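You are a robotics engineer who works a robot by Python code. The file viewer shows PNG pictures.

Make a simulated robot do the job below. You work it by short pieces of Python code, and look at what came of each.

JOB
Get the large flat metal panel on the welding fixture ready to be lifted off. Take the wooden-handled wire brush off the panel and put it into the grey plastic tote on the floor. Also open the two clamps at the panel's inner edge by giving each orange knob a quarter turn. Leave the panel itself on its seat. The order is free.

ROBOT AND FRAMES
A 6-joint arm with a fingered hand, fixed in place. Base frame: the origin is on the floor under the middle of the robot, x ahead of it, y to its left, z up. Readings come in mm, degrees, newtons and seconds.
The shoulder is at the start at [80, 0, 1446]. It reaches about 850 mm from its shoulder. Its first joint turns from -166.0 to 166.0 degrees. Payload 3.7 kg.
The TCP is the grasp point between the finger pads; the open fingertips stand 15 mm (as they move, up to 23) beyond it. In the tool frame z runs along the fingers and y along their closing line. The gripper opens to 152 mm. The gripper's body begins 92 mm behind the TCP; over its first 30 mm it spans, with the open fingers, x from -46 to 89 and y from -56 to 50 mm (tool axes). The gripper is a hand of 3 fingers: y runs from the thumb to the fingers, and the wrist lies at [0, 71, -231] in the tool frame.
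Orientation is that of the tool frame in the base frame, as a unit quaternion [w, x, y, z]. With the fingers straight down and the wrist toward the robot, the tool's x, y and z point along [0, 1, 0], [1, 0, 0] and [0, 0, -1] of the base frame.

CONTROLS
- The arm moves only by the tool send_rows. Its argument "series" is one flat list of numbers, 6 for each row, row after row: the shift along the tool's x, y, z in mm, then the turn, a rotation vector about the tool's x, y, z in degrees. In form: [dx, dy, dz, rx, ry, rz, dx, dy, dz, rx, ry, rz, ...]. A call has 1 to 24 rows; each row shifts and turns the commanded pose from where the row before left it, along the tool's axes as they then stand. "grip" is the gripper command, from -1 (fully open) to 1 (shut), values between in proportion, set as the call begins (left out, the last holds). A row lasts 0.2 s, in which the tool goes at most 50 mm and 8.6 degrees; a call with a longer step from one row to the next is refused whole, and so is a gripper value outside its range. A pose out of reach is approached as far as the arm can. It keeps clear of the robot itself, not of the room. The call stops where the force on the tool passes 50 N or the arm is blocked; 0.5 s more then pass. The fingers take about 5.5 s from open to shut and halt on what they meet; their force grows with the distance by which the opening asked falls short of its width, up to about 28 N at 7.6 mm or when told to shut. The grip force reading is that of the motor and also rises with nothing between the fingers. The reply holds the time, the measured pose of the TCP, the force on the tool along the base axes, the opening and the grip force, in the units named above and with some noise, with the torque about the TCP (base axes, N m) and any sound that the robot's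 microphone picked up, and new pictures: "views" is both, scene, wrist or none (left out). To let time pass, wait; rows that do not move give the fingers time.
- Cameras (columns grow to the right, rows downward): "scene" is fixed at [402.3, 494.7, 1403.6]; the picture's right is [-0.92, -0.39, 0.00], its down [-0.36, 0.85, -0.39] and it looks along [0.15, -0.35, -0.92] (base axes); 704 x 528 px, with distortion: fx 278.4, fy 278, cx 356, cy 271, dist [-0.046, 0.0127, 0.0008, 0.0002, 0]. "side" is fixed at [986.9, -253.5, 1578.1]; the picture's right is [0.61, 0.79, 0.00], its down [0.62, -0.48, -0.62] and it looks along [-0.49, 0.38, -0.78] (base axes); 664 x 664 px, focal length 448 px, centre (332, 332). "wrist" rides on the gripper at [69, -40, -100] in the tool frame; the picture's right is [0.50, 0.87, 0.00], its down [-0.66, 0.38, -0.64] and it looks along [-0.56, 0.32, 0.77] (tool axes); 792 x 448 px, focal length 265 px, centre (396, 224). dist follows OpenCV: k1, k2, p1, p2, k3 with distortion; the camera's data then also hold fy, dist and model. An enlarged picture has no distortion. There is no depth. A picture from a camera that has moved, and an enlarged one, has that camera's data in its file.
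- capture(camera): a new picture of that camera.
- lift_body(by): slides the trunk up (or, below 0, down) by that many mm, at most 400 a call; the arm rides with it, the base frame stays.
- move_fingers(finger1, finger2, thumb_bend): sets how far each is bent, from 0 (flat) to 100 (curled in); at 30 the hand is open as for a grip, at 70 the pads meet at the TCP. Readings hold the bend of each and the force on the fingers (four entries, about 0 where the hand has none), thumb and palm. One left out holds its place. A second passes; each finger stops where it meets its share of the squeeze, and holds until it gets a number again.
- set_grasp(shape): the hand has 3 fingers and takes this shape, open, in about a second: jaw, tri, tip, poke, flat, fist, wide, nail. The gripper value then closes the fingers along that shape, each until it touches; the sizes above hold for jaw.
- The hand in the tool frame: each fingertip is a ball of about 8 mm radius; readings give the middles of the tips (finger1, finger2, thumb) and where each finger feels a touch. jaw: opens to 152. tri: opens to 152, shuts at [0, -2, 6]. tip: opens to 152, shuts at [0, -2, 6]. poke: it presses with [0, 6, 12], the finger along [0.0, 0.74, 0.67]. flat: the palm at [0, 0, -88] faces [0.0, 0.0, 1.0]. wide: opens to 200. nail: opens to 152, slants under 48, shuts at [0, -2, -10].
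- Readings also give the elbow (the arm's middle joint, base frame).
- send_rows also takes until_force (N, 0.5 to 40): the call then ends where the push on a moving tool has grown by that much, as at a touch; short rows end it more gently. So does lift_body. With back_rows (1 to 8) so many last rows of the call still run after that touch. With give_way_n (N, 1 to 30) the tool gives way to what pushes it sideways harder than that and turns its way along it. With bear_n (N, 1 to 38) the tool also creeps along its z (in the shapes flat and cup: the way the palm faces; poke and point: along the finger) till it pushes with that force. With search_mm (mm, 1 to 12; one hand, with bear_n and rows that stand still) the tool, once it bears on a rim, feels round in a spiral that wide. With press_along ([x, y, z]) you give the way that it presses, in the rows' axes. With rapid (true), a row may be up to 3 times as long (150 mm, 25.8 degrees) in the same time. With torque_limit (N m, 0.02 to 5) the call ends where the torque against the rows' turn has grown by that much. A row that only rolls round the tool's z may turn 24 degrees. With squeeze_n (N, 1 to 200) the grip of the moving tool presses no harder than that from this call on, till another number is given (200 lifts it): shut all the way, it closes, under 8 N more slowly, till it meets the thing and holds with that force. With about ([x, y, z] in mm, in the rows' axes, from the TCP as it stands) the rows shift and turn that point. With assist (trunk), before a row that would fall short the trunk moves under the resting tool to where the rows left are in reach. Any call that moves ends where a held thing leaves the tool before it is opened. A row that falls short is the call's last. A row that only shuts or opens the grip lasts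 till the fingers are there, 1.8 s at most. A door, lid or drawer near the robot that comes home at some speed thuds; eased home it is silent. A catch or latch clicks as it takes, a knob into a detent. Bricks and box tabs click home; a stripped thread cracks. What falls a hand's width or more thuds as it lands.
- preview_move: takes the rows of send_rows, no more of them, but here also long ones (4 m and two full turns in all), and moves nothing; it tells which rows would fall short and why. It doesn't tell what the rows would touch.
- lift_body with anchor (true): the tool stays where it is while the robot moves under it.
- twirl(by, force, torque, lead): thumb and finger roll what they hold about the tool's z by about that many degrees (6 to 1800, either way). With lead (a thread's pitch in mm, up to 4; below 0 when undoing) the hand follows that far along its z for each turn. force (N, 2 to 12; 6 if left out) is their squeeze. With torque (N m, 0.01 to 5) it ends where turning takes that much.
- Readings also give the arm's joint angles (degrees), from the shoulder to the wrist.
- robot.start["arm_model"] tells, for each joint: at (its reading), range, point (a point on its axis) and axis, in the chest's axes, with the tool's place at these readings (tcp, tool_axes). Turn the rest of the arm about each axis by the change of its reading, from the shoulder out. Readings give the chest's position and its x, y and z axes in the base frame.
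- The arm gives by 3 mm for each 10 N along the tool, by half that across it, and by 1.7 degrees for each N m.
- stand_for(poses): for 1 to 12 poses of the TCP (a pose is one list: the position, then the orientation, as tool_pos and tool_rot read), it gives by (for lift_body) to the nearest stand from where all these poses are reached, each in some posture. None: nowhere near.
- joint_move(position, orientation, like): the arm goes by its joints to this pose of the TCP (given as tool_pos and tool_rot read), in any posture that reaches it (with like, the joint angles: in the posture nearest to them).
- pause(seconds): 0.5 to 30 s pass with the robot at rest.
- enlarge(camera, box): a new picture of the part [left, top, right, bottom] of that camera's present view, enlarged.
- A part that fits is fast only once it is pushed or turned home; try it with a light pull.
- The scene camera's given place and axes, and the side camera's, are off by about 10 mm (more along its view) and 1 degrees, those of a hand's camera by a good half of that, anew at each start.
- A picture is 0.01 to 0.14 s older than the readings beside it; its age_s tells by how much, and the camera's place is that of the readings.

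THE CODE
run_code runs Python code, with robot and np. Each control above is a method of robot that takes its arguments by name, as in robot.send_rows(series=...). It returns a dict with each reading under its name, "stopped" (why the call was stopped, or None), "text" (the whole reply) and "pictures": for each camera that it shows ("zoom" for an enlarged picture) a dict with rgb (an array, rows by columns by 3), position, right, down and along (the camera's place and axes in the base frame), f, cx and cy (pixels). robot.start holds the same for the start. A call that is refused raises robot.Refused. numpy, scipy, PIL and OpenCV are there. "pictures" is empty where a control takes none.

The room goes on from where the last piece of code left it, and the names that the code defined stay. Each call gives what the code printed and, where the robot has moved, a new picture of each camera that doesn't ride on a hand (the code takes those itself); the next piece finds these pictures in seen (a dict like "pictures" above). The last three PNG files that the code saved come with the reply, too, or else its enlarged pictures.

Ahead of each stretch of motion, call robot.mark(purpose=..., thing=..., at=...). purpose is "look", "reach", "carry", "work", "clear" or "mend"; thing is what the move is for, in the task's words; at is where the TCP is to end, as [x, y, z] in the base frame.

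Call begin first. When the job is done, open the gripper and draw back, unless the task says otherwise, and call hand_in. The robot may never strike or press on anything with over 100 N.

Request:
begin()

```text
The code runs in /workdir/runs/start0.
t: 0.0
tool_pos: [533.7, -59.4, 922.2]
tool_rot: [0.0, 0.707, 0.707, 0.0]
wrist_force: [0.1, 0.2, -0.1]
moment: [-0.03, -0.01, -0.02]
width: 151.7
gripper_force: 0.1
shape: jaw
bend: [30.0, 30.0, 30.0]
finger forces: [0.0, 0.0, 0.0, 0.0, 0.0, 0.0]
fingertips: [[72.7, 42.0, 5.7], [-73.6, 41.8, 5.9], [0.3, -84.6, 5.4]]
joint angles: [6.5, 50.0, 0.0, 25.4, -4.6, -115.2, -6.9]
elbow: [362.6, -34.2, 1250.9]
trunk travel left (down, up): [-806.0, 34.0]
chest position: [-0.3, 0.6, 1445.1]
chest axes: [[1.0, 0.0, 0.0], [0.0, 1.0, 0.0], [0.0, 0.0, 1.0]]
at 0 s; pictures: scene, side
```

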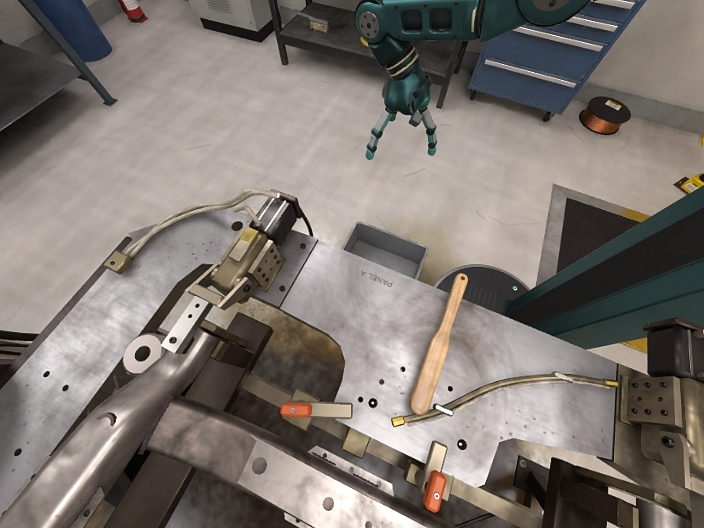

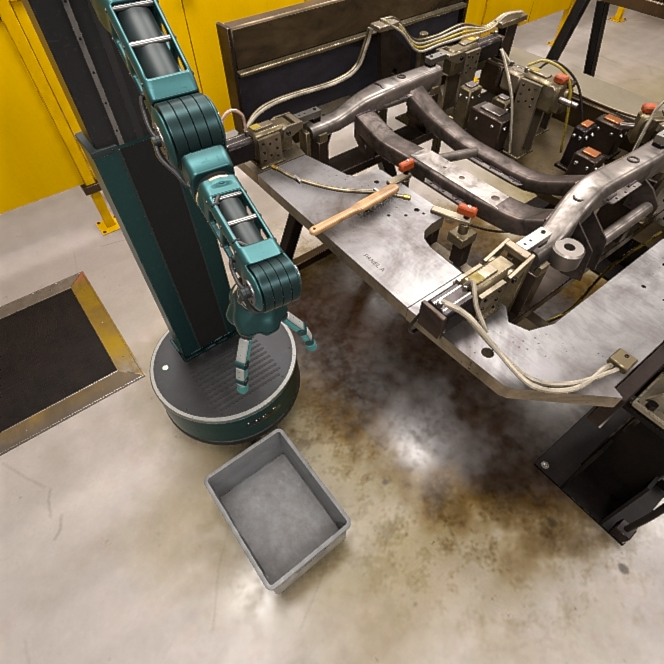

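```python
import numpy as np, cv2
from PIL import Image
print(robot.start.keys())
print(robot.start['arm_model'])
for k,v in robot.start['pictures'].items():
    print(k,{a:b for a,b in v.items() if a!='rgb'})
z1=robot.enlarge(camera='scene',box=[260,360,480,525])
z2=robot.enlarge(camera='side',box=[290,130,500,290])
z3=robot.enlarge(camera='scene',box=[340,260,560,425])
for z in (z1,z2,z3):
    print({a:b for a,b in z['pictures']['zoom'].items() if a!='rgb'}, z['pictures']['zoom']['rgb'].shape)
```

```text
dict_keys(['stopped', 'text', 't', 'tool_pos', 'tool_rot', 'wrist_force', 'moment', 'width', 'gripper_force', 'shape', 'bend', 'finger forces', 'fingertips', 'joint angles', 'elbow', 'trunk travel left (down, up)', 'chest position', 'chest axes', 'pictures', 'arm_model'])
{'at': [6.46, 49.97, 0.0, 25.44, -4.58, -115.17, -6.9], 'range': [[-164.0, 164.0], [-66.0, 124.0], [0.0, 0.0], [2.0, 147.0], [-164.0, 164.0], [-115.0, 55.0], [-172.0, 172.0]], 'point': [[79.9, 0.0, 98.3], [79.9, 0.0, 0.1], [157.8, -8.8, -65.8], [362.0, -31.9, -192.6], [433.8, -40.0, -247.6], [604.9, -59.4, -292.4], [559.9, -59.4, -346.0]], 'axis': [[0.0, 0.0, -1.0], [-0.1124, -0.9937, 0.0], [0.0, 0.0, 0.0], [-0.1124, -0.9937, 0.0], [0.9616, -0.1088, -0.2518], [-0.0921, -0.9927, 0.0773], [-0.6428, 0.0, -0.7661]], 'slides': [False, False, False, False, False, False, False], 'tcp': [534.2, -59.4, -523.0], 'tool_axes': [[0.0, 1.0, 0.0], [1.0, 0.0, 0.0], [0.0, 0.0, -1.0]]}
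scene {'position': array([ 402.3,  494.7, 1403.6]), 'right': array([-0.9196, -0.393 ,  0.    ]), 'down': array([-0.3625,  0.8483, -0.3859]), 'along': array([ 0.1516, -0.3549, -0.9225]), 'f': 278.4, 'cx': 356.0, 'cy': 271.0, 'fy': 278.0, 'dist': array([-0.046 ,  0.0127,  0.0008,  0.0002,  0.    ]), 'model': 'radial', 'age_s': 0.079}
wrist {'position': array([ 495.8,    9. , 1023.8]), 'right': array([ 8.666e-01,  4.989e-01, -2.000e-04]), 'down': array([ 0.3821, -0.6634,  0.6433]), 'along': array([ 0.3208, -0.5577, -0.7656]), 'f': 265.1, 'cx': 396.0, 'cy': 224.0, 'age_s': 0.042}
side {'position': array([ 986.9, -253.5, 1578.1]), 'right': array([0.613 , 0.7901, 0.    ]), 'down': array([ 0.6176, -0.4792, -0.6236]), 'along': array([-0.4927,  0.3823, -0.7817]), 'f': 448.0, 'cx': 332.0, 'cy': 332.0, 'age_s': 0.058}
{'position': array([ 402.3,  494.7, 1403.6]), 'right': array([-0.9196, -0.393 ,  0.    ]), 'down': array([-0.3625,  0.8483, -0.3859]), 'along': array([ 0.1516, -0.3549, -0.9225]), 'f': 842.1, 'cx': 308.1, 'cy': -270.7, 'age_s': 0.079} (525, 704, 3)
{'position': array([ 986.9, -253.5, 1578.1]), 'right': array([0.613 , 0.7901, 0.    ]), 'down': array([ 0.6176, -0.4792, -0.6236]), 'along': array([-0.4927,  0.3823, -0.7817]), 'f': 1416.6, 'cx': 132.8, 'cy': 717.8, 'age_s': 0.058} (664, 664, 3)
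{'position': array([ 402.3,  494.7, 1403.6]), 'right': array([-0.9196, -0.393 ,  0.    ]), 'down': array([-0.3625,  0.8483, -0.3859]), 'along': array([ 0.1516, -0.3549, -0.9225]), 'f': 858.8, 'cx': 52.7, 'cy': 34.9, 'age_s': 0.079} (525, 704, 3)
at 0 s; pictures: 002_zoom.png, 003_zoom.png, 004_zoom.png
```

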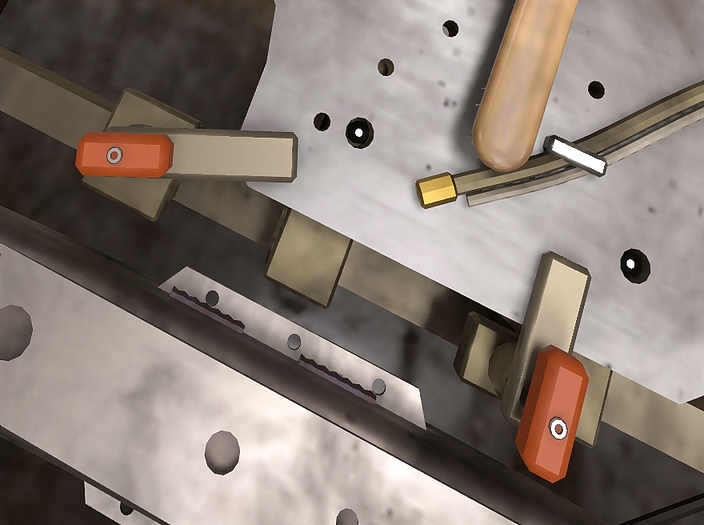

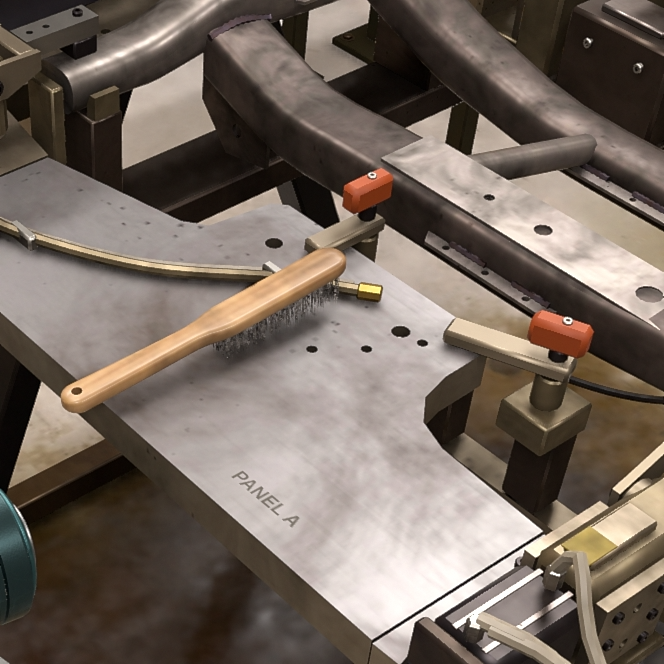

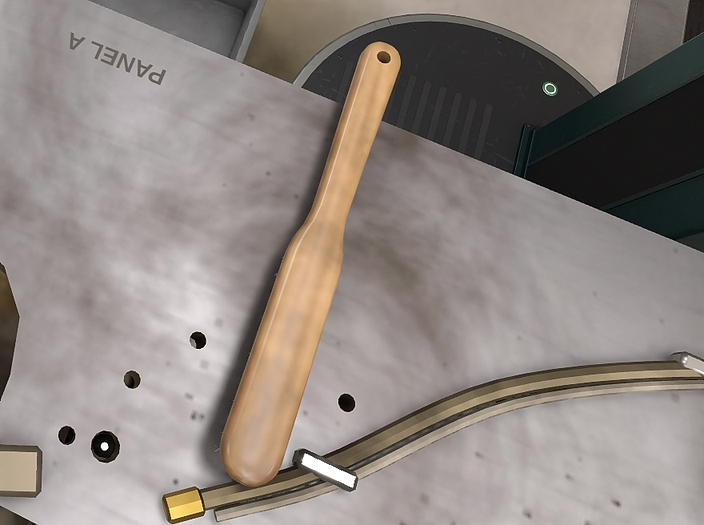

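```python
Z1,Z2,Z3=[z['pictures']['zoom'] for z in (z1,z2,z3)]
S=robot.start['pictures']
def ray(p,uv):
    if 'dist' in p and p.get('dist') is not None:
        K=np.array([[p['f'],0,p['cx']],[0,p.get('fy',p['f']),p['cy']],[0,0,1]])
        x,y=cv2.undistortPoints(np.array([[uv]],float),K,np.array(p['dist']))[0,0]
    else:
        x=(uv[0]-p['cx'])/p['f'];y=(uv[1]-p['cy'])/p['f']
    d=p['right']*x+p['down']*y+p['along']
    return np.array(p['position'],float),d/np.linalg.norm(d)
def tri(*obs):
    A=np.zeros((3,3));b=np.zeros(3);R=[]
    for p,uv in obs:
        o,d=ray(p,uv);M=np.eye(3)-np.outer(d,d);A+=M;b+=M@o;R.append((o,M))
    X=np.linalg.solve(A,b)
    return X.round(1),[round(float(np.linalg.norm(M@(X-o))),1) for o,M in R]
def onz(p,uv,z):
    o,d=ray(p,uv);return (o+d*(z-o[2])/d[2]).round(1)
def proj(p,X):
    v=np.array(X,float)-p['position'];c=np.array([v@p['right'],v@p['down'],v@p['along']])
    if 'dist' in p and p.get('dist') is not None:
        K=np.array([[p['f'],0,p['cx']],[0,p.get('fy',p['f']),p['cy']],[0,0,1]])
        return cv2.projectPoints(c[None],np.zeros(3),np.zeros(3),K,np.array(p['dist']))[0][0,0]
    return np.array([p['cx']+p['f']*c[0]/c[2],p['cy']+p['f']*c[1]/c[2]])
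print('knobA',tri((Z1,(114.5,155.5)),(Z2,(568,320))))
print('knobB',tri((Z1,(558.5,428.5)),(Z2,(372,174))))
print('brush hole',tri((Z3,(383.5,57.5)),(Z2,(76.5,390.5))))
print('hole1',tri((Z1,(450,28)),(Z2,(312,349))))
print('hole2',tri((Z1,(385.5,67)),(Z2,(366.5,349))))
print('hole3',tri((Z1,(322,121)),(Z2,(422.5,343))))
print('hole4',tri((Z1,(359,132)),(Z2,(400.5,331))))
print('hole5',tri((Z1,(635,266)),(Z2,(274,243))))
print('brass',tri((Z1,(436,190)),(Z2,(370,291))))
def zoom(cam,box):
    return robot.enlarge(camera=cam,box=box)['pictures']['zoom']
Z4=zoom('side',[415,185,505,275])
Z5=zoom('side',[355,140,445,230])
Z6=zoom('side',[185,410,385,610])
Image.fromarray(S['wrist']['rgb']).save('w0.png')
Image.fromarray(np.hstack([Z4['rgb'],Z5['rgb']])).save('a.png')
Image.fromarray(Z6['rgb']).save('b.png')
```

```text
knobA (array([476.5, 562.9, 928.1]), [2.8, 2.8])
knobB (array([240.3, 582.5, 930.5]), [1.3, 1.3])
brush hole (array([288.5, 235.1, 903.2]), [0.1, 0.1])
hole1 (array([335.8, 434.3, 876.8]), [1.1, 1.1])
hole2 (array([362.8, 468.9, 876.9]), [1.5, 1.5])
hole3 (array([385.5, 509.4, 877.6]), [1.8, 1.8])
hole4 (array([363.9, 506.3, 877.9]), [2.1, 2.1])
hole5 (array([204.4, 509.3, 875.6]), [0.8, 0.8])
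brass (array([315.8, 516.4, 885. ]), [1.5, 1.5])
at 0 s; pictures: w0.png, a.png, b.png
```

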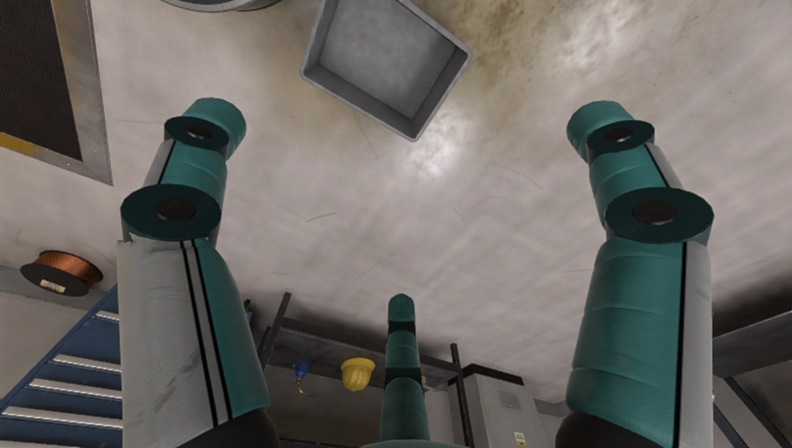

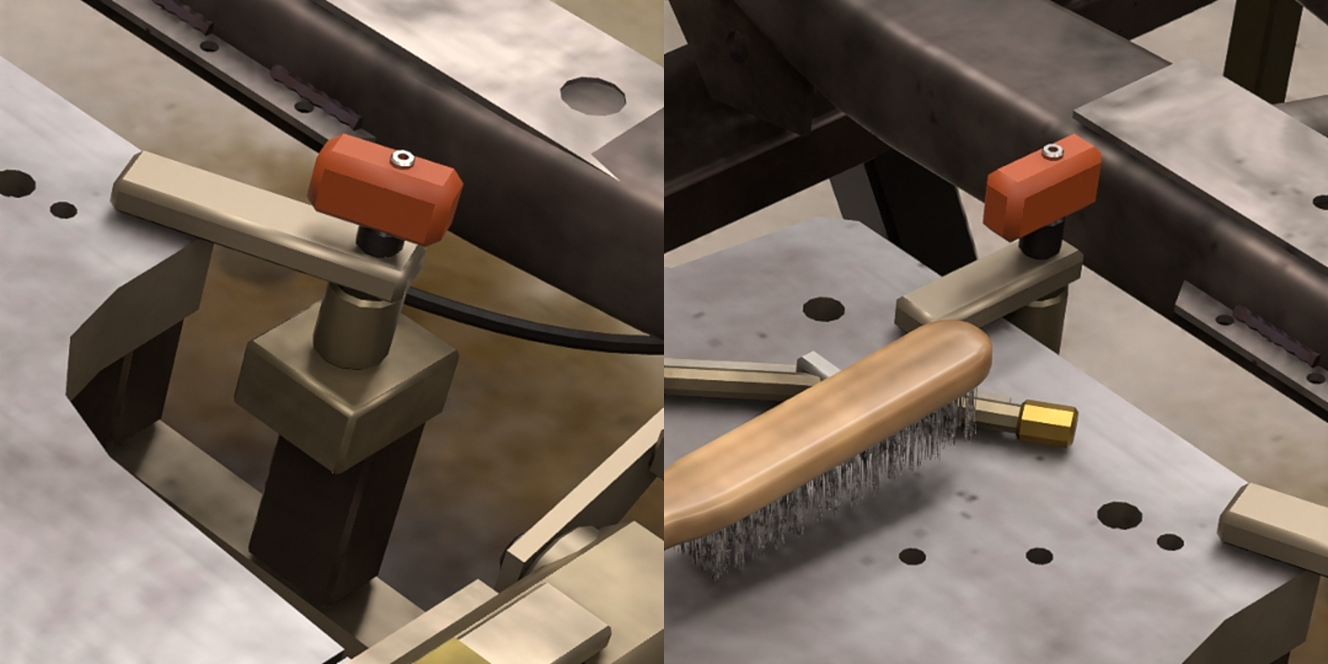

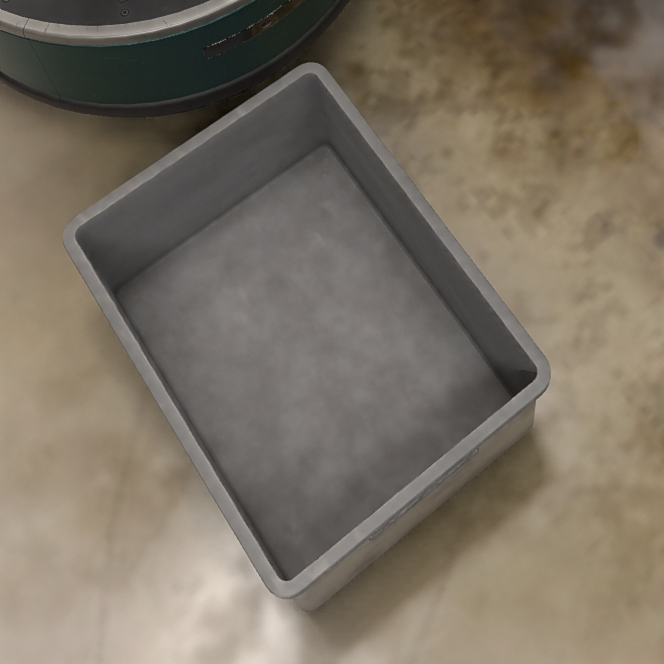

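```python
from scipy.spatial.transform import Rotation as Rot
def Rq(q): return Rot.from_quat([q[1],q[2],q[3],q[0]])
def qR(R):
    q=R.as_quat();return [float(q[3]),float(q[0]),float(q[1]),float(q[2])]
W0=S['wrist']
print('tote -x-y',tri((W0,(301,75)),(Z6,(66,236))))
print('tote +x-y',tri((W0,(415,141)),(Z6,(284,596))))
print('tote +x+y',tri((W0,(472,55)),(Z6,(549,378))))
st=robot.start
R0=Rq(st['tool_rot']);P0=np.array(st['tool_pos'])
tips=[P0+R0.apply(t) for t in st['fingertips']]
Z7=zoom('scene',[350,80,460,170]);Z8=zoom('side',[215,290,335,410])
from PIL import ImageDraw
def mark(p,pts,col=(255,0,0),r=4):
    im=Image.fromarray(p['rgb'].copy());d=ImageDraw.Draw(im)
    for X in pts:
        u,v=proj(p,X);d.ellipse([u-r,v-r,u+r,v+r],outline=col)
    return im
for t in tips: print(t,proj(Z7,t),proj(Z8,t))
mark(Z7,tips).save('a.png');mark(Z8,tips).save('b.png')
Z9=zoom('scene',[325,200,445,290]);Image.fromarray(Z9['rgb']).save('c.png')
```

```text
tote -x-y (array([ 347.1, -255.2,  205.1]), [0.2, 0.2])
tote +x-y (array([ 719.2, -256.2,  205.1]), [1.0, 1.0])
tote +x+y (array([721.6,  17. , 212.3]), [2.5, 2.5])
[575.7  13.3 916.5] [143.95835208 413.01594741] [522.91155559 325.21093524]
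[ 575.5 -133.   916.3] [266.23903634 189.31256765] [139.42475949 558.81891288]
[449.1 -59.1 916.8] [486.22796498 382.44941503] [137.61688537 195.00767394]
at 0 s; pictures: a.png, b.png, c.png
```

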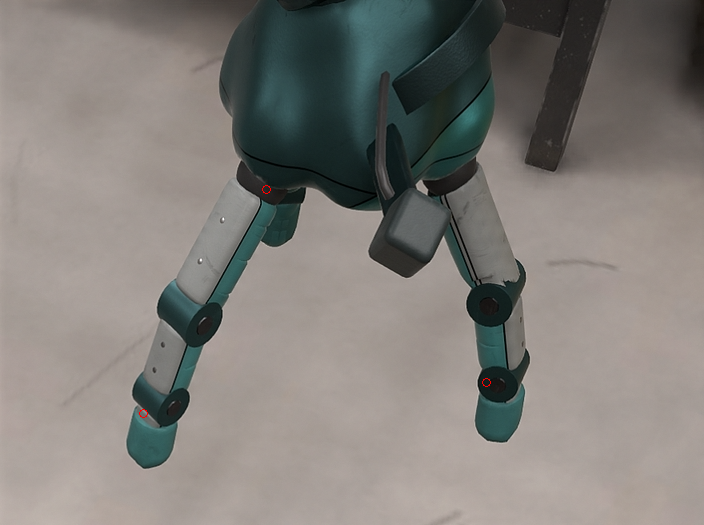

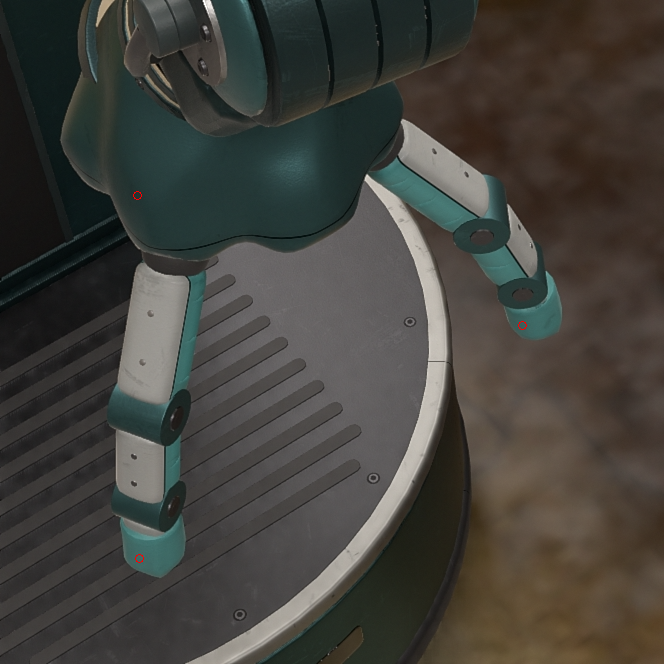

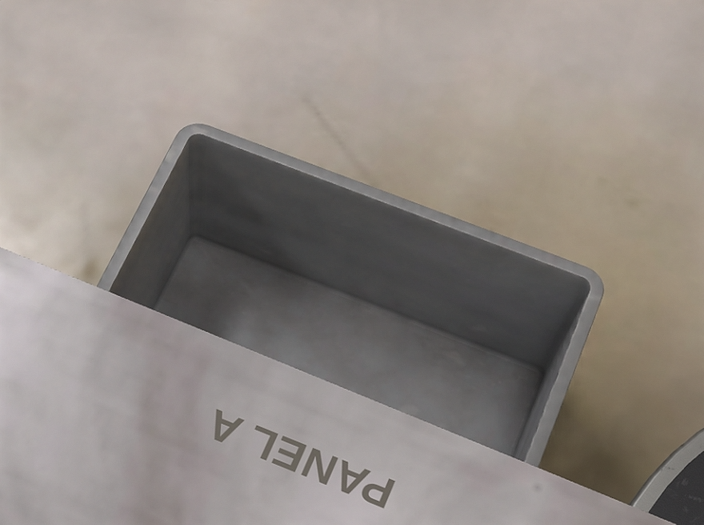

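```python
ZA=zoom('scene',[268,380,368,455]);ZB=zoom('scene',[385,435,500,521])
Image.fromarray(np.hstack([ZA['rgb'][:520],ZB['rgb'][:520]])).save('a.png')
ZC=zoom('side',[300,155,410,265]);Image.fromarray(ZC['rgb']).save('b.png')
mark(W0,tips).resize((1584,896),Image.LANCZOS).save('c.png')
AM=st['arm_model']
def fk(q,chest=1445.1,full=False):
    R=Rot.identity();t=np.zeros(3);pts=[]
    for i in range(7):
        a=np.array(AM['axis'][i]);p=np.array(AM['point'][i])
        pts.append(R.apply(p)+t+[0,0,chest])
        if np.linalg.norm(a)<.1: continue
        Ri=Rot.from_rotvec(a/np.linalg.norm(a)*np.radians(q[i]-AM['at'][i]))
        t=t+R.apply(p-Ri.apply(p));R=R*Ri
    P=R.apply(AM['tcp'])+t+[0,0,chest];Rt=R*Rot.from_matrix(np.array(AM['tool_axes']).T)
    return (P,Rt,pts) if full else (P,Rt)
from scipy.optimize import least_squares
idx=[0,1,3,4,5,6];lo=np.array(AM['range'])[idx,0];hi=np.array(AM['range'])[idx,1]
def ik(P,R,q0,chest=1445.1):
    def f(x):
        q=np.zeros(7);q[idx]=x;p,r=fk(q,chest)
        return np.r_[p-P,(r*R.inv()).as_rotvec()*300]
    s=least_squares(f,np.clip(np.array(q0)[idx],lo+.01,hi-.01),bounds=(lo,hi),max_nfev=60)
    q=np.zeros(7);q[idx]=s.x;return q,np.linalg.norm(s.fun)
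Rdown=Rot.from_matrix(np.array([[0,1,0],[1,0,0],[0,0,-1]]).T)
def Ry(yaw): return Rot.from_euler('z',yaw,degrees=True)*Rdown   # yaw = heading of tool y
for name,P in (('A',[476,563,925]),('B',[240,582,925]),('brush',[285,380,915])):
    print(name)
    for yaw in range(-180,181,30):
        az=np.degrees(np.arctan2(P[1],P[0]))
        best=None
        for j7 in (-120,0,120):
            q,e=ik(np.array(P,float),Ry(yaw),[-az,40,0,30,0,-60,j7])
            if best is None or e<best[1]-.1: best=(q,e)
        print(yaw,best[0].round(0),round(best[1],1))
```

```text
A
-180 [-59.  58.   0.  13. -44. -49. -97.] 88.1
-150 [ -57.   58.    0.   13.  -32.  -32. -131.] 70.6
-120 [-54.  58.   0.  13.   8. -26. 169.] 65.7
-90 [-52.  58.   0.  13.  38. -37. 117.] 75.4
-60 [ -50.   59.    0.   13. -136.   55.  -91.] 95.9
-30 [-50.  60.   0.  13.  40. -72.  67.] 120.6
0 [-51.  61.   0.  13.  30. -86.  45.] 143.1
30 [-53.  62.   0.  13.  15. -95.  21.] 158.0
60 [-55.  62.   0.  13.  -3. -97.  -4.] 161.9
90 [-58.  61.   0.  13. -20. -92. -29.] 154.0
120 [-59.  61.   0.  13. -34. -81. -52.] 136.0
150 [-60.  59.   0.  13. -42. -66. -74.] 112.1
180 [-59.  58.   0.  13. -44. -49. -97.] 88.1
B
-180 [-81.  57.   0.  13. -43. -66. -82.] 40.3
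-150 [ -80.   56.    0.   13.  -41.  -47. -108.] 16.4
-120 [ -77.   56.    0.   13.  -20.  -32. -150.] 1.4
-90 [-73.  56.   0.  13.  21. -32. 148.] 1.6
-60 [-70.  56.   0.  13.  41. -48. 107.] 16.9
-30 [-68.  57.   0.  13.  43. -66.  81.] 40.9
0 [-69.  58.   0.  13.  37. -82.  60.] 66.3
30 [-70.  59.   0.  13.  25. -94.  37.] 86.9
60 [ -73.   60.    0.   13.    9. -101.   13.] 98.3
90 [ -76.   60.    0.   13.   -9. -101.  -13.] 98.2
120 [-79.  59.   0.  13. -25. -94. -38.] 86.5
150 [-81.  58.   0.  13. -37. -82. -60.] 65.7
180 [-81.  57.   0.  13. -43. -66. -82.] 40.3
brush
-180 [ -71.   18.    0.   83.  -37.  -86. -112.] 0.0
-150 [ -67.   13.    0.   90.  -24.  -71. -141.] 0.0
-120 [ -65.   11.    0.   93.   -6.  -64. -172.] 18.8
-90 [-56.  13.   0.  91.  22. -70. 145.] 0.0
-60 [-53.  17.   0.  84.  36. -84. 115.] 0.0
-30 [ -52.   24.    0.   73.   40. -100.   89.] 0.0
0 [ -54.   31.    0.   61.   35. -114.   62.] 0.0
30 [ -57.   43.    0.   35.   19. -115.   30.] 16.2
60 [ -61.   58.    0.    2.    1. -102.    1.] 15.1
90 [ -66.   58.    0.    2.  -16. -100.  -22.] 20.0
120 [ -69.   32.    0.   59.  -33. -115.  -59.] 0.1
150 [ -71.   25.    0.   72.  -40. -102.  -86.] 0.0
180 [ -71.   18.    0.   83.  -37.  -86. -112.] 0.0
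at 0 s; pictures: a.png, b.png, c.png
```

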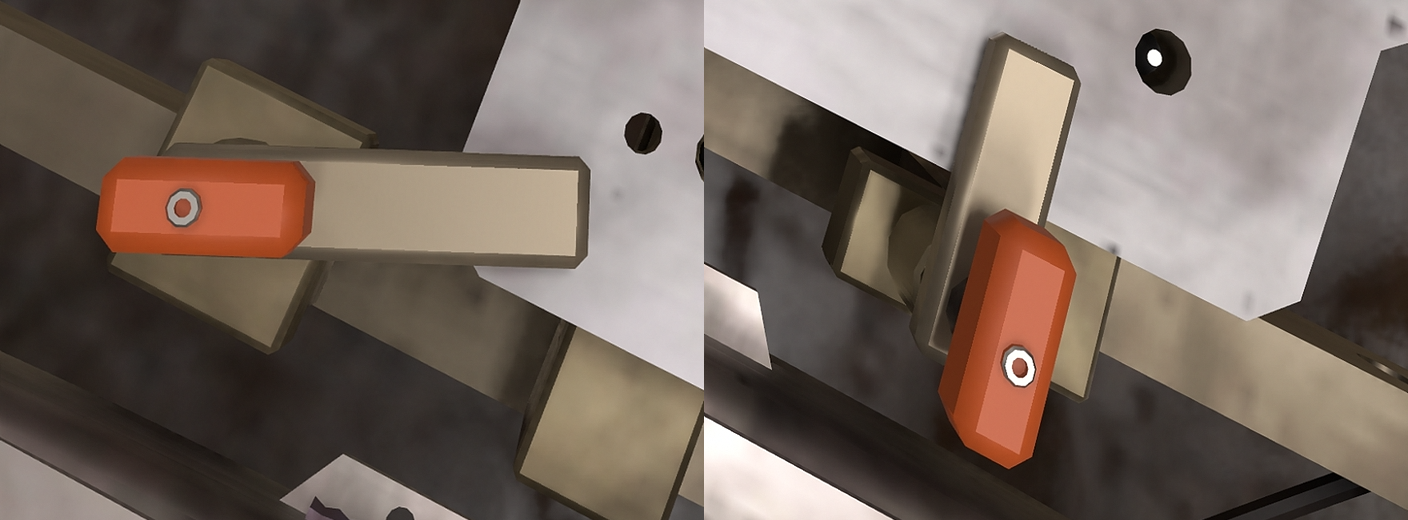

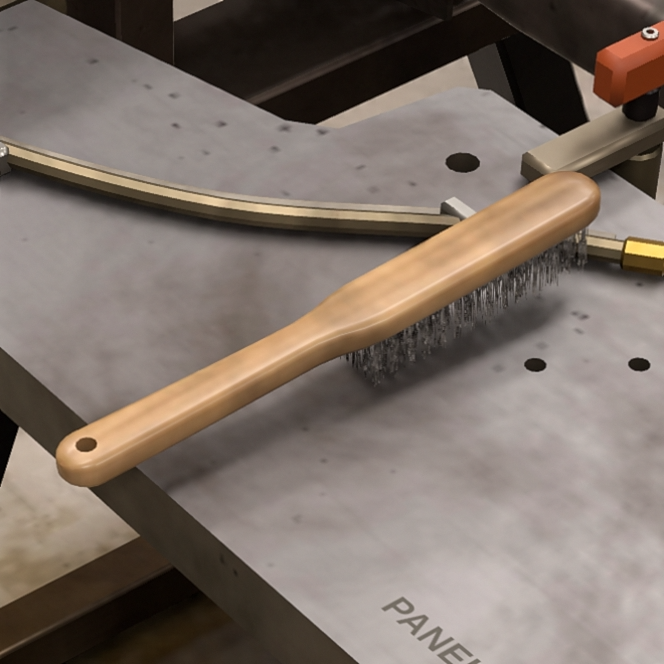

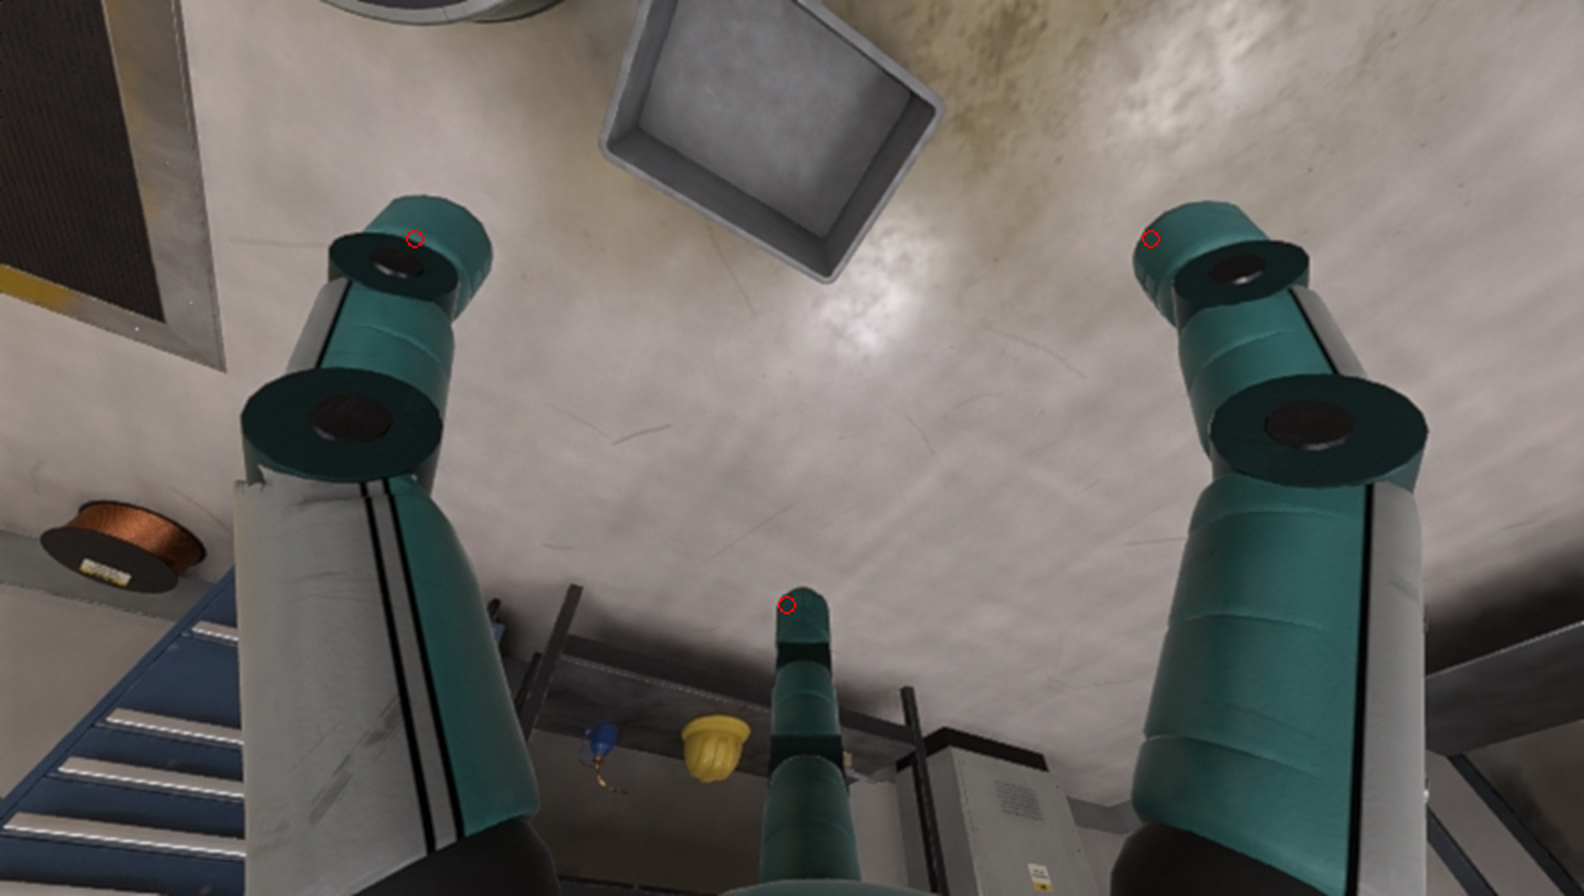

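```python
ZD=zoom('scene',[420,80,640,245]);ZE=zoom('scene',[90,170,370,380]);ZF=zoom('side',[400,190,650,440])
Image.fromarray(ZD['rgb']).save('a.png');Image.fromarray(ZE['rgb']).save('b.png');Image.fromarray(ZF['rgb']).save('c.png')
```

```text
at 0 s; pictures: a.png, b.png, c.png
```

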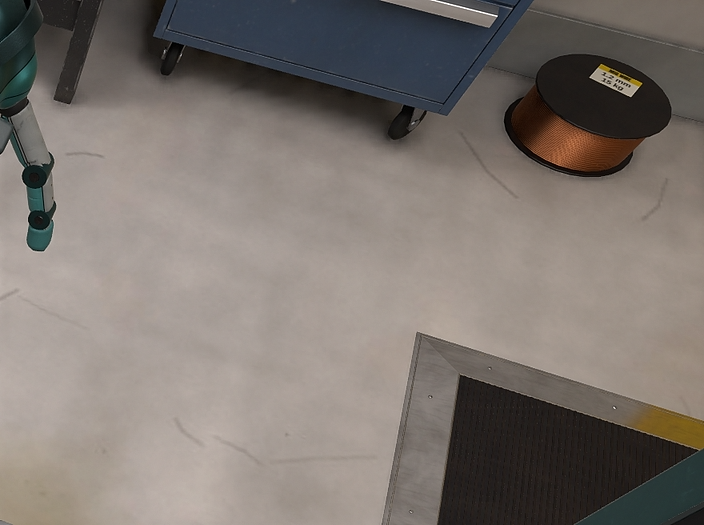

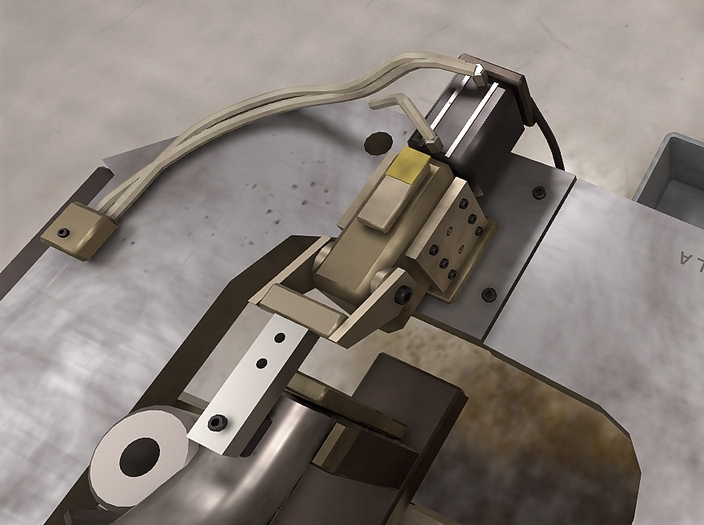

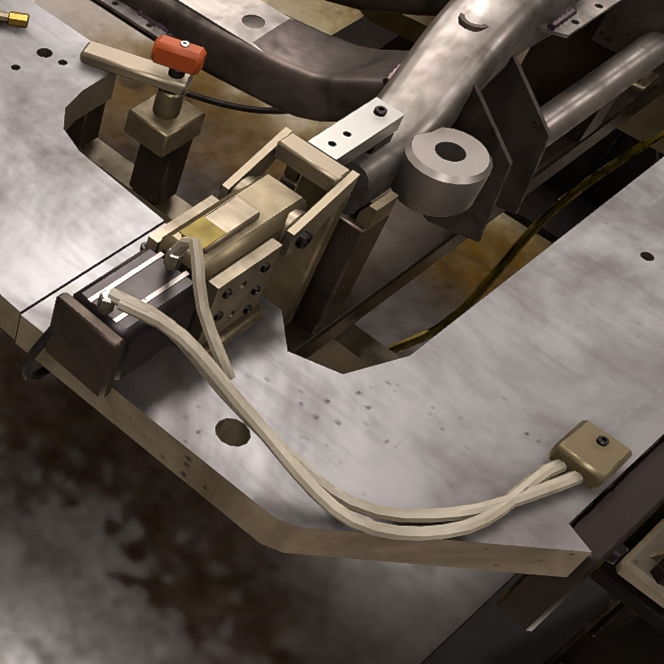

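```python
for p in (Z1,Z3,Z7,Z9,ZA,ZB,ZD,ZE,S['scene']): p['cam']='scene'
for p in (Z2,Z4,Z5,Z6,Z8,ZC,ZF,S['side']): p['cam']='side'
W0['cam']='wrist'
CAL={c:np.zeros(6) for c in ('scene','side','wrist')}
def cor(p,cal=None):
    c=(cal or CAL)[p['cam']];M=np.array([p['right'],p['down'],p['along']]).T
    M2=M@Rot.from_rotvec(np.radians(c[3:])).as_matrix()
    q=dict(p);q['position']=p['position']+M@c[:3];q['right'],q['down'],q['along']=M2.T
    return q
known=[(Z7,(151,446),tips[0],4),(Z7,(280,227),tips[1],4),(Z7,(499,420),tips[2],4),(Z8,(535,313),tips[0],5),(Z8,(153,547),tips[1],5),
       (W0,(401.5,306),tips[1],2),(W0,(213,122),tips[2],4),(W0,(597,125),tips[0],4)]
F={'knobA':[(ZA,(183,207)),(Z4,(403,157))],'knobB':[(ZB,(1019-704,366)),(Z5,(1053-664,150))],
 'bhole':[(Z3,(383.5,57.5)),(ZC,(86,444.5))],
 'p1':[(Z1,(450,28)),(Z5,(912-664,556))],'p2':[(Z1,(385.5,67)),(Z5,(1039.5-664,556))],'p3':[(Z1,(322,121)),(Z5,(1170-664,542))],
 'p4':[(Z1,(359,132)),(Z5,(1119.5-664,515))],'p5':[(Z1,(635,266)),(Z5,(823.5-664,309))],
 'pc':[(ZE,(577,178)),(ZF,(20,313))],'q6':[(ZE,(378,144)),(ZF,(232.5,432))],
 'blk':[(ZE,(63,232.5)),(ZF,(603,440))],'bush':[(ZE,(139,458)),(ZF,(450,152))],'h1':[(ZE,(280,338)),(ZF,(332.5,144))],'h2':[(ZE,(261.5,363.5)),(ZF,(348,134))],
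 'xm':[(Z1,(222,452)),(Z2,(543,230))],
 't1':[(W0,(301,75)),(Z6,(66,236)),(Z9,(601,280))],'t2':[(W0,(415,141)),(Z6,(284,596)),(Z9,(190,126))],'t3':[(W0,(472,54)),(Z6,(549,378))],
 'mat':[(W0,(112.5,185)),(ZD,(417,332))],'mat2':[(W0,(82,160.5)),(ZD,(460,375))],'label':[(W0,(52.5,286)),(ZD,(615,80))],'leg':[(W0,(288,292.5)),(ZD,(62,102))]}
def BA():
    names=list(F);X0=np.array([tri(*[(cor(o[0]),o[1]) for o in F[n]])[0] for n in names])
    def res(x):
        cal={c:x[6*i:6*i+6] for i,c in enumerate(CAL)};X=x[20:].reshape(-1,3);r=[];cache={}
        def C(p):
            if id(p) not in cache: cache[id(p)]=cor(p,cal)
            return cache[id(p)]
        for c,s in (('scene',1),('side',1),('wrist',.6)): r+=list(cal[c]/(s*np.array([7,7,12,.7,.7,.7])))
        for p,uv,P,s in known: r+=list((proj(C(p),P)-uv)/s)
        for n,P in zip(names,X):
            for o in F[n]:
                p=o[0];s=o[2] if len(o)>2 else (max(1,p['f']/400) if p['cam']=='wrist' else 1.0)
                if n[0]=='t' and p['cam']!='wrist': s=3
                r+=list((proj(C(p),P)-o[1])/s)
            if n[0]=='p': r.append((P[2]-x[18])/.5)
            if n[0]=='t': r.append((P[2]-x[19])/2)
            if n in('mat','leg'): r.append((P[2]-2)/4)
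        return np.array(r)
    s=least_squares(res,np.r_[np.concatenate(list(CAL.values())),877,205,X0.ravel()],loss='soft_l1',f_scale=2,x_scale='jac')
    for i,c in enumerate(CAL): CAL[c]=s.x[6*i:6*i+6]
    sd=np.sqrt(np.diag(np.linalg.inv(s.jac.T@s.jac)))
    print('cost',s.cost,len(s.fun),'max',np.abs(s.fun).max(),np.abs(s.fun).argmax(),{c:v.round(2) for c,v in CAL.items()},s.x[18:20])
    return {n:P for n,P in zip(names,s.x[20:].reshape(-1,3))},{n:P for n,P in zip(names,sd[20:].reshape(-1,3))},s
PT,SD,sol=BA()
for n in PT: print(n,PT[n].round(1),SD[n].round(1))
print(sol.fun[:34].round(1))
```

```text
cost 9.493101698717195 137 max 1.7985750481789016 3 {'scene': array([-3.78, -2.86, 12.97,  1.26,  0.21, -0.39]), 'side': array([-0.4 , -5.16, -6.8 , -0.63, -0.14,  0.17]), 'wrist': array([-5.36, -2.38,  3.59, -0.11,  0.08, -0.14])} [882.41265464 177.56755741]
knobA [484.1 546.8 931.1] [2.9 4.2 2.4]
knobB [255.2 563.2 935.4] [3.7 4.4 2.4]
bhole [300.3 223.8 909. ] [2.4 2.4 1.7]
p1 [346.9 419.3 882.5] [2.8 3.4 2.1]
p2 [373.4 453.3 882.4] [2.8 3.6 2.1]
p3 [395.4 493.1 882.6] [2.9 3.9 2.1]
p4 [374.5 489.9 882.6] [2.9 3.9 2.1]
p5 [220.  491.1 882.3] [3.6 4.  2.1]
pc [597.5 244.6 882.2] [1.7 2.4 2. ]
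q6 [775.5 285.4 882.8] [2.4 2.8 2.2]
blk [944.9 466.5 904.2] [3.6 4.3 2.9]
bush [727.1 569.8 960.1] [3.2 4.5 2.9]
h1 [677.7 472.9 986. ] [2.7 3.8 2.6]
h2 [678.  490.9 986.4] [2.8 3.9 2.6]
xm [385.1 632.4 922.4] [3.5 4.9 2.8]
t1 [ 339.  -268.8  177.2] [3.8 3.9 7.8]
t2 [ 722.2 -269.7  177.9] [3.3 3.7 7.7]
t3 [723.8  12.8 177.5] [3.3 3.5 7.9]
mat [ -289.8 -1178.6     2.3] [ 8.4 11.4  4. ]
mat2 [ -380.1 -1085.1    12.7] [13.  19.4 16.2]
label [ -575.6 -2041.4    97. ] [21.4 43.8 21.7]
leg [  610.1 -1578.3     2.1] [ 7.8 14.3  4. ]
[-0.5 -0.4  1.1  1.8  0.3 -0.6 -0.1 -0.7 -0.6 -0.9 -0.2  0.2 -1.3 -0.6
  0.5 -0.3  0.2 -0.3  0.4  0.3 -1.  -0.3 -0.2 -0.1 -0.7 -0.   0.  -0.2
 -0.4  0.5  0.5 -0.4 -0.3 -0.6]
at 0 s; pictures: none, as the robot has not moved
```

```python
def T(*o): return tri(*[(cor(p),uv) for p,uv in o])
def OZ(p,uv,z): return onz(cor(p),uv,z)
print('A top face corners',[OZ(ZA,uv,929) for uv in [(114,179),(280,184),(276,231),(111,227)]])
print(' in side',[OZ(Z4,uv,929) for uv in [(343,134),(333,153),(440,188),(450,168)]])
print('B top face corners',[OZ(ZB,(u-704,v),933) for u,v in [(1023,254),(1066,275),(1021,454),(977,433)]])
print('A arm tip',T((ZA,(578,170)),(Z4,(124,181))),T((ZA,(575,256)),(Z4,(143,152))))
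print('B arm tip',T((ZB,(1008-704,49)),(Z5,(925-664,317))),T((ZB,(1075-704,81)),(Z5,(903-664,295))))
print('xm plate corner?',OZ(Z5,(1074-664,116),922),OZ(Z5,(1327-664,298),922),OZ(Z1,(0,250),922),OZ(Z1,(490,524),922))
print('bracket holes',T((Z1,(212,298)),(Z4,(304,106))),T((Z1,(294,342)),(Z4,(209,46))),T((Z1,(378,386)),(Z5,(1224-664,320))))
print('panel outline',[OZ(ZE,uv,882) for uv in [(483,343),(600,405),(630,440),(640,480)]],[OZ(Z1,uv,882) for uv in [(275,0),(268,55),(250,187),(680,403),(703,393)]])
print('panel front',[OZ(Z3,uv,882) for uv in [(110,0),(703,252)]])
print('brush tip',T((Z3,(247,478)),(ZC,(588,183))))
for z in (910,915,920):
  print(z,'brush outline',[OZ(Z3,uv,z)[:2] for uv in [(284,255),(343,262),(223,450),(281,465),(245,486),(363,55),(401,68),(316,205),(349,215)]])
def box(c,yaw,L,Wd,z0,z1):
    R=Rot.from_euler('z',yaw,degrees=True)
    return [R.apply([a*L/2,b*Wd/2,0])+[c[0],c[1],z] for a in(-1,1) for b in(-1,1) for z in (z0,z1)]
def wire(p,boxes):
    im=Image.fromarray(p['rgb'].copy());d=ImageDraw.Draw(im);c=cor(p)
    for B in boxes:
        for i in range(8):
            for k in (1,2,4):
                if i&k==0: d.line([tuple(proj(c,B[i])),tuple(proj(c,B[i|k]))],fill=(0,255,0))
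    return np.array(im)
uA=np.array([np.cos(np.radians(205)),np.sin(np.radians(205)),0]);uB=np.array([0,-1,0])
bA=box(PT['knobA']+4*uA,205,48,20,907,929);bB=box(PT['knobB']+4*uB,270,48,20,911,933)
Image.fromarray(np.hstack([wire(Z4,[bA]),wire(Z5,[bB])])).save('a.png')
Image.fromarray(np.hstack([wire(ZA,[bA])[:520],wire(ZB,[bB])[:520]])).save('b.png')
```

```text
A top face corners [array([501.2, 548.2, 929. ]), array([466.8, 534.5, 929. ]), array([463.3, 543.1, 929. ]), array([497. , 556.8, 929. ])]
 in side [array([462.4, 543.4, 929. ]), array([467.2, 533.3, 929. ]), array([500.6, 546.5, 929. ]), array([495.7, 557. , 929. ])]
B top face corners [array([259.6, 542.6, 933. ]), array([249. , 542.4, 933. ]), array([249.3, 578.9, 933. ]), array([259.7, 579.3, 933. ])]
A arm tip (array([407.2, 506.9, 895.1]), [0.4, 0.4]) (array([400.2, 523.7, 895. ]), [0.0, 0.0])
B arm tip (array([262.1, 503.7, 894.9]), [2.1, 2.1]) (array([245.7, 504.9, 895.8]), [0.3, 0.3])
xm plate corner? [228.7 601.9 922. ] [366.  590.2 922. ] [516.1 605.5 922. ] [268.2 608.9 922. ]
bracket holes (array([414.7, 588.4, 893.1]), [0.1, 0.1]) (array([369.7, 588.9, 892.5]), [0.1, 0.1]) (array([325.3, 588.8, 892.5]), [0.2, 0.2])
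panel outline [array([598.1, 408.6, 882. ]), array([492.7, 415.6, 882. ]), array([461.1, 430. , 882. ]), array([442.6, 452.8, 882. ])] [array([445.4, 445.1, 882. ]), array([436.7, 473.9, 882. ]), array([418.2, 537.7, 882. ]), array([185.1, 538.6, 882. ]), array([175.6, 530.2, 882. ])]
panel front [array([471.3, 241.2, 882. ]), array([ 90.3, 254.9, 882. ])]
brush tip (array([309.7, 476.1, 925.6]), [0.9, 0.9])
910 brush outline [array([321.1, 362.2]), array([290.1, 352.9]), array([320.7, 467.9]), array([291.6, 462.7]), array([305.3, 478.9]), array([312.4, 227.7]), array([289. , 226.8]), array([312.7, 328.2]), array([294. , 326.3])]
915 brush outline [array([322. , 363.5]), array([291.3, 354.3]), array([321.6, 468.1]), array([292.8, 463. ]), array([306.4, 479. ]), array([313.4, 230.4]), array([290.2, 229.5]), array([313.7, 329.9]), array([295.2, 328. ])]
920 brush outline [array([322.9, 364.8]), array([292.5, 355.7]), array([322.5, 468.3]), array([294. , 463.3]), array([307.5, 479.1]), array([314.4, 233.1]), array([291.5, 232.2]), array([314.7, 331.6]), array([296.4, 329.6])]
at 0 s; pictures: a.png, b.png
```

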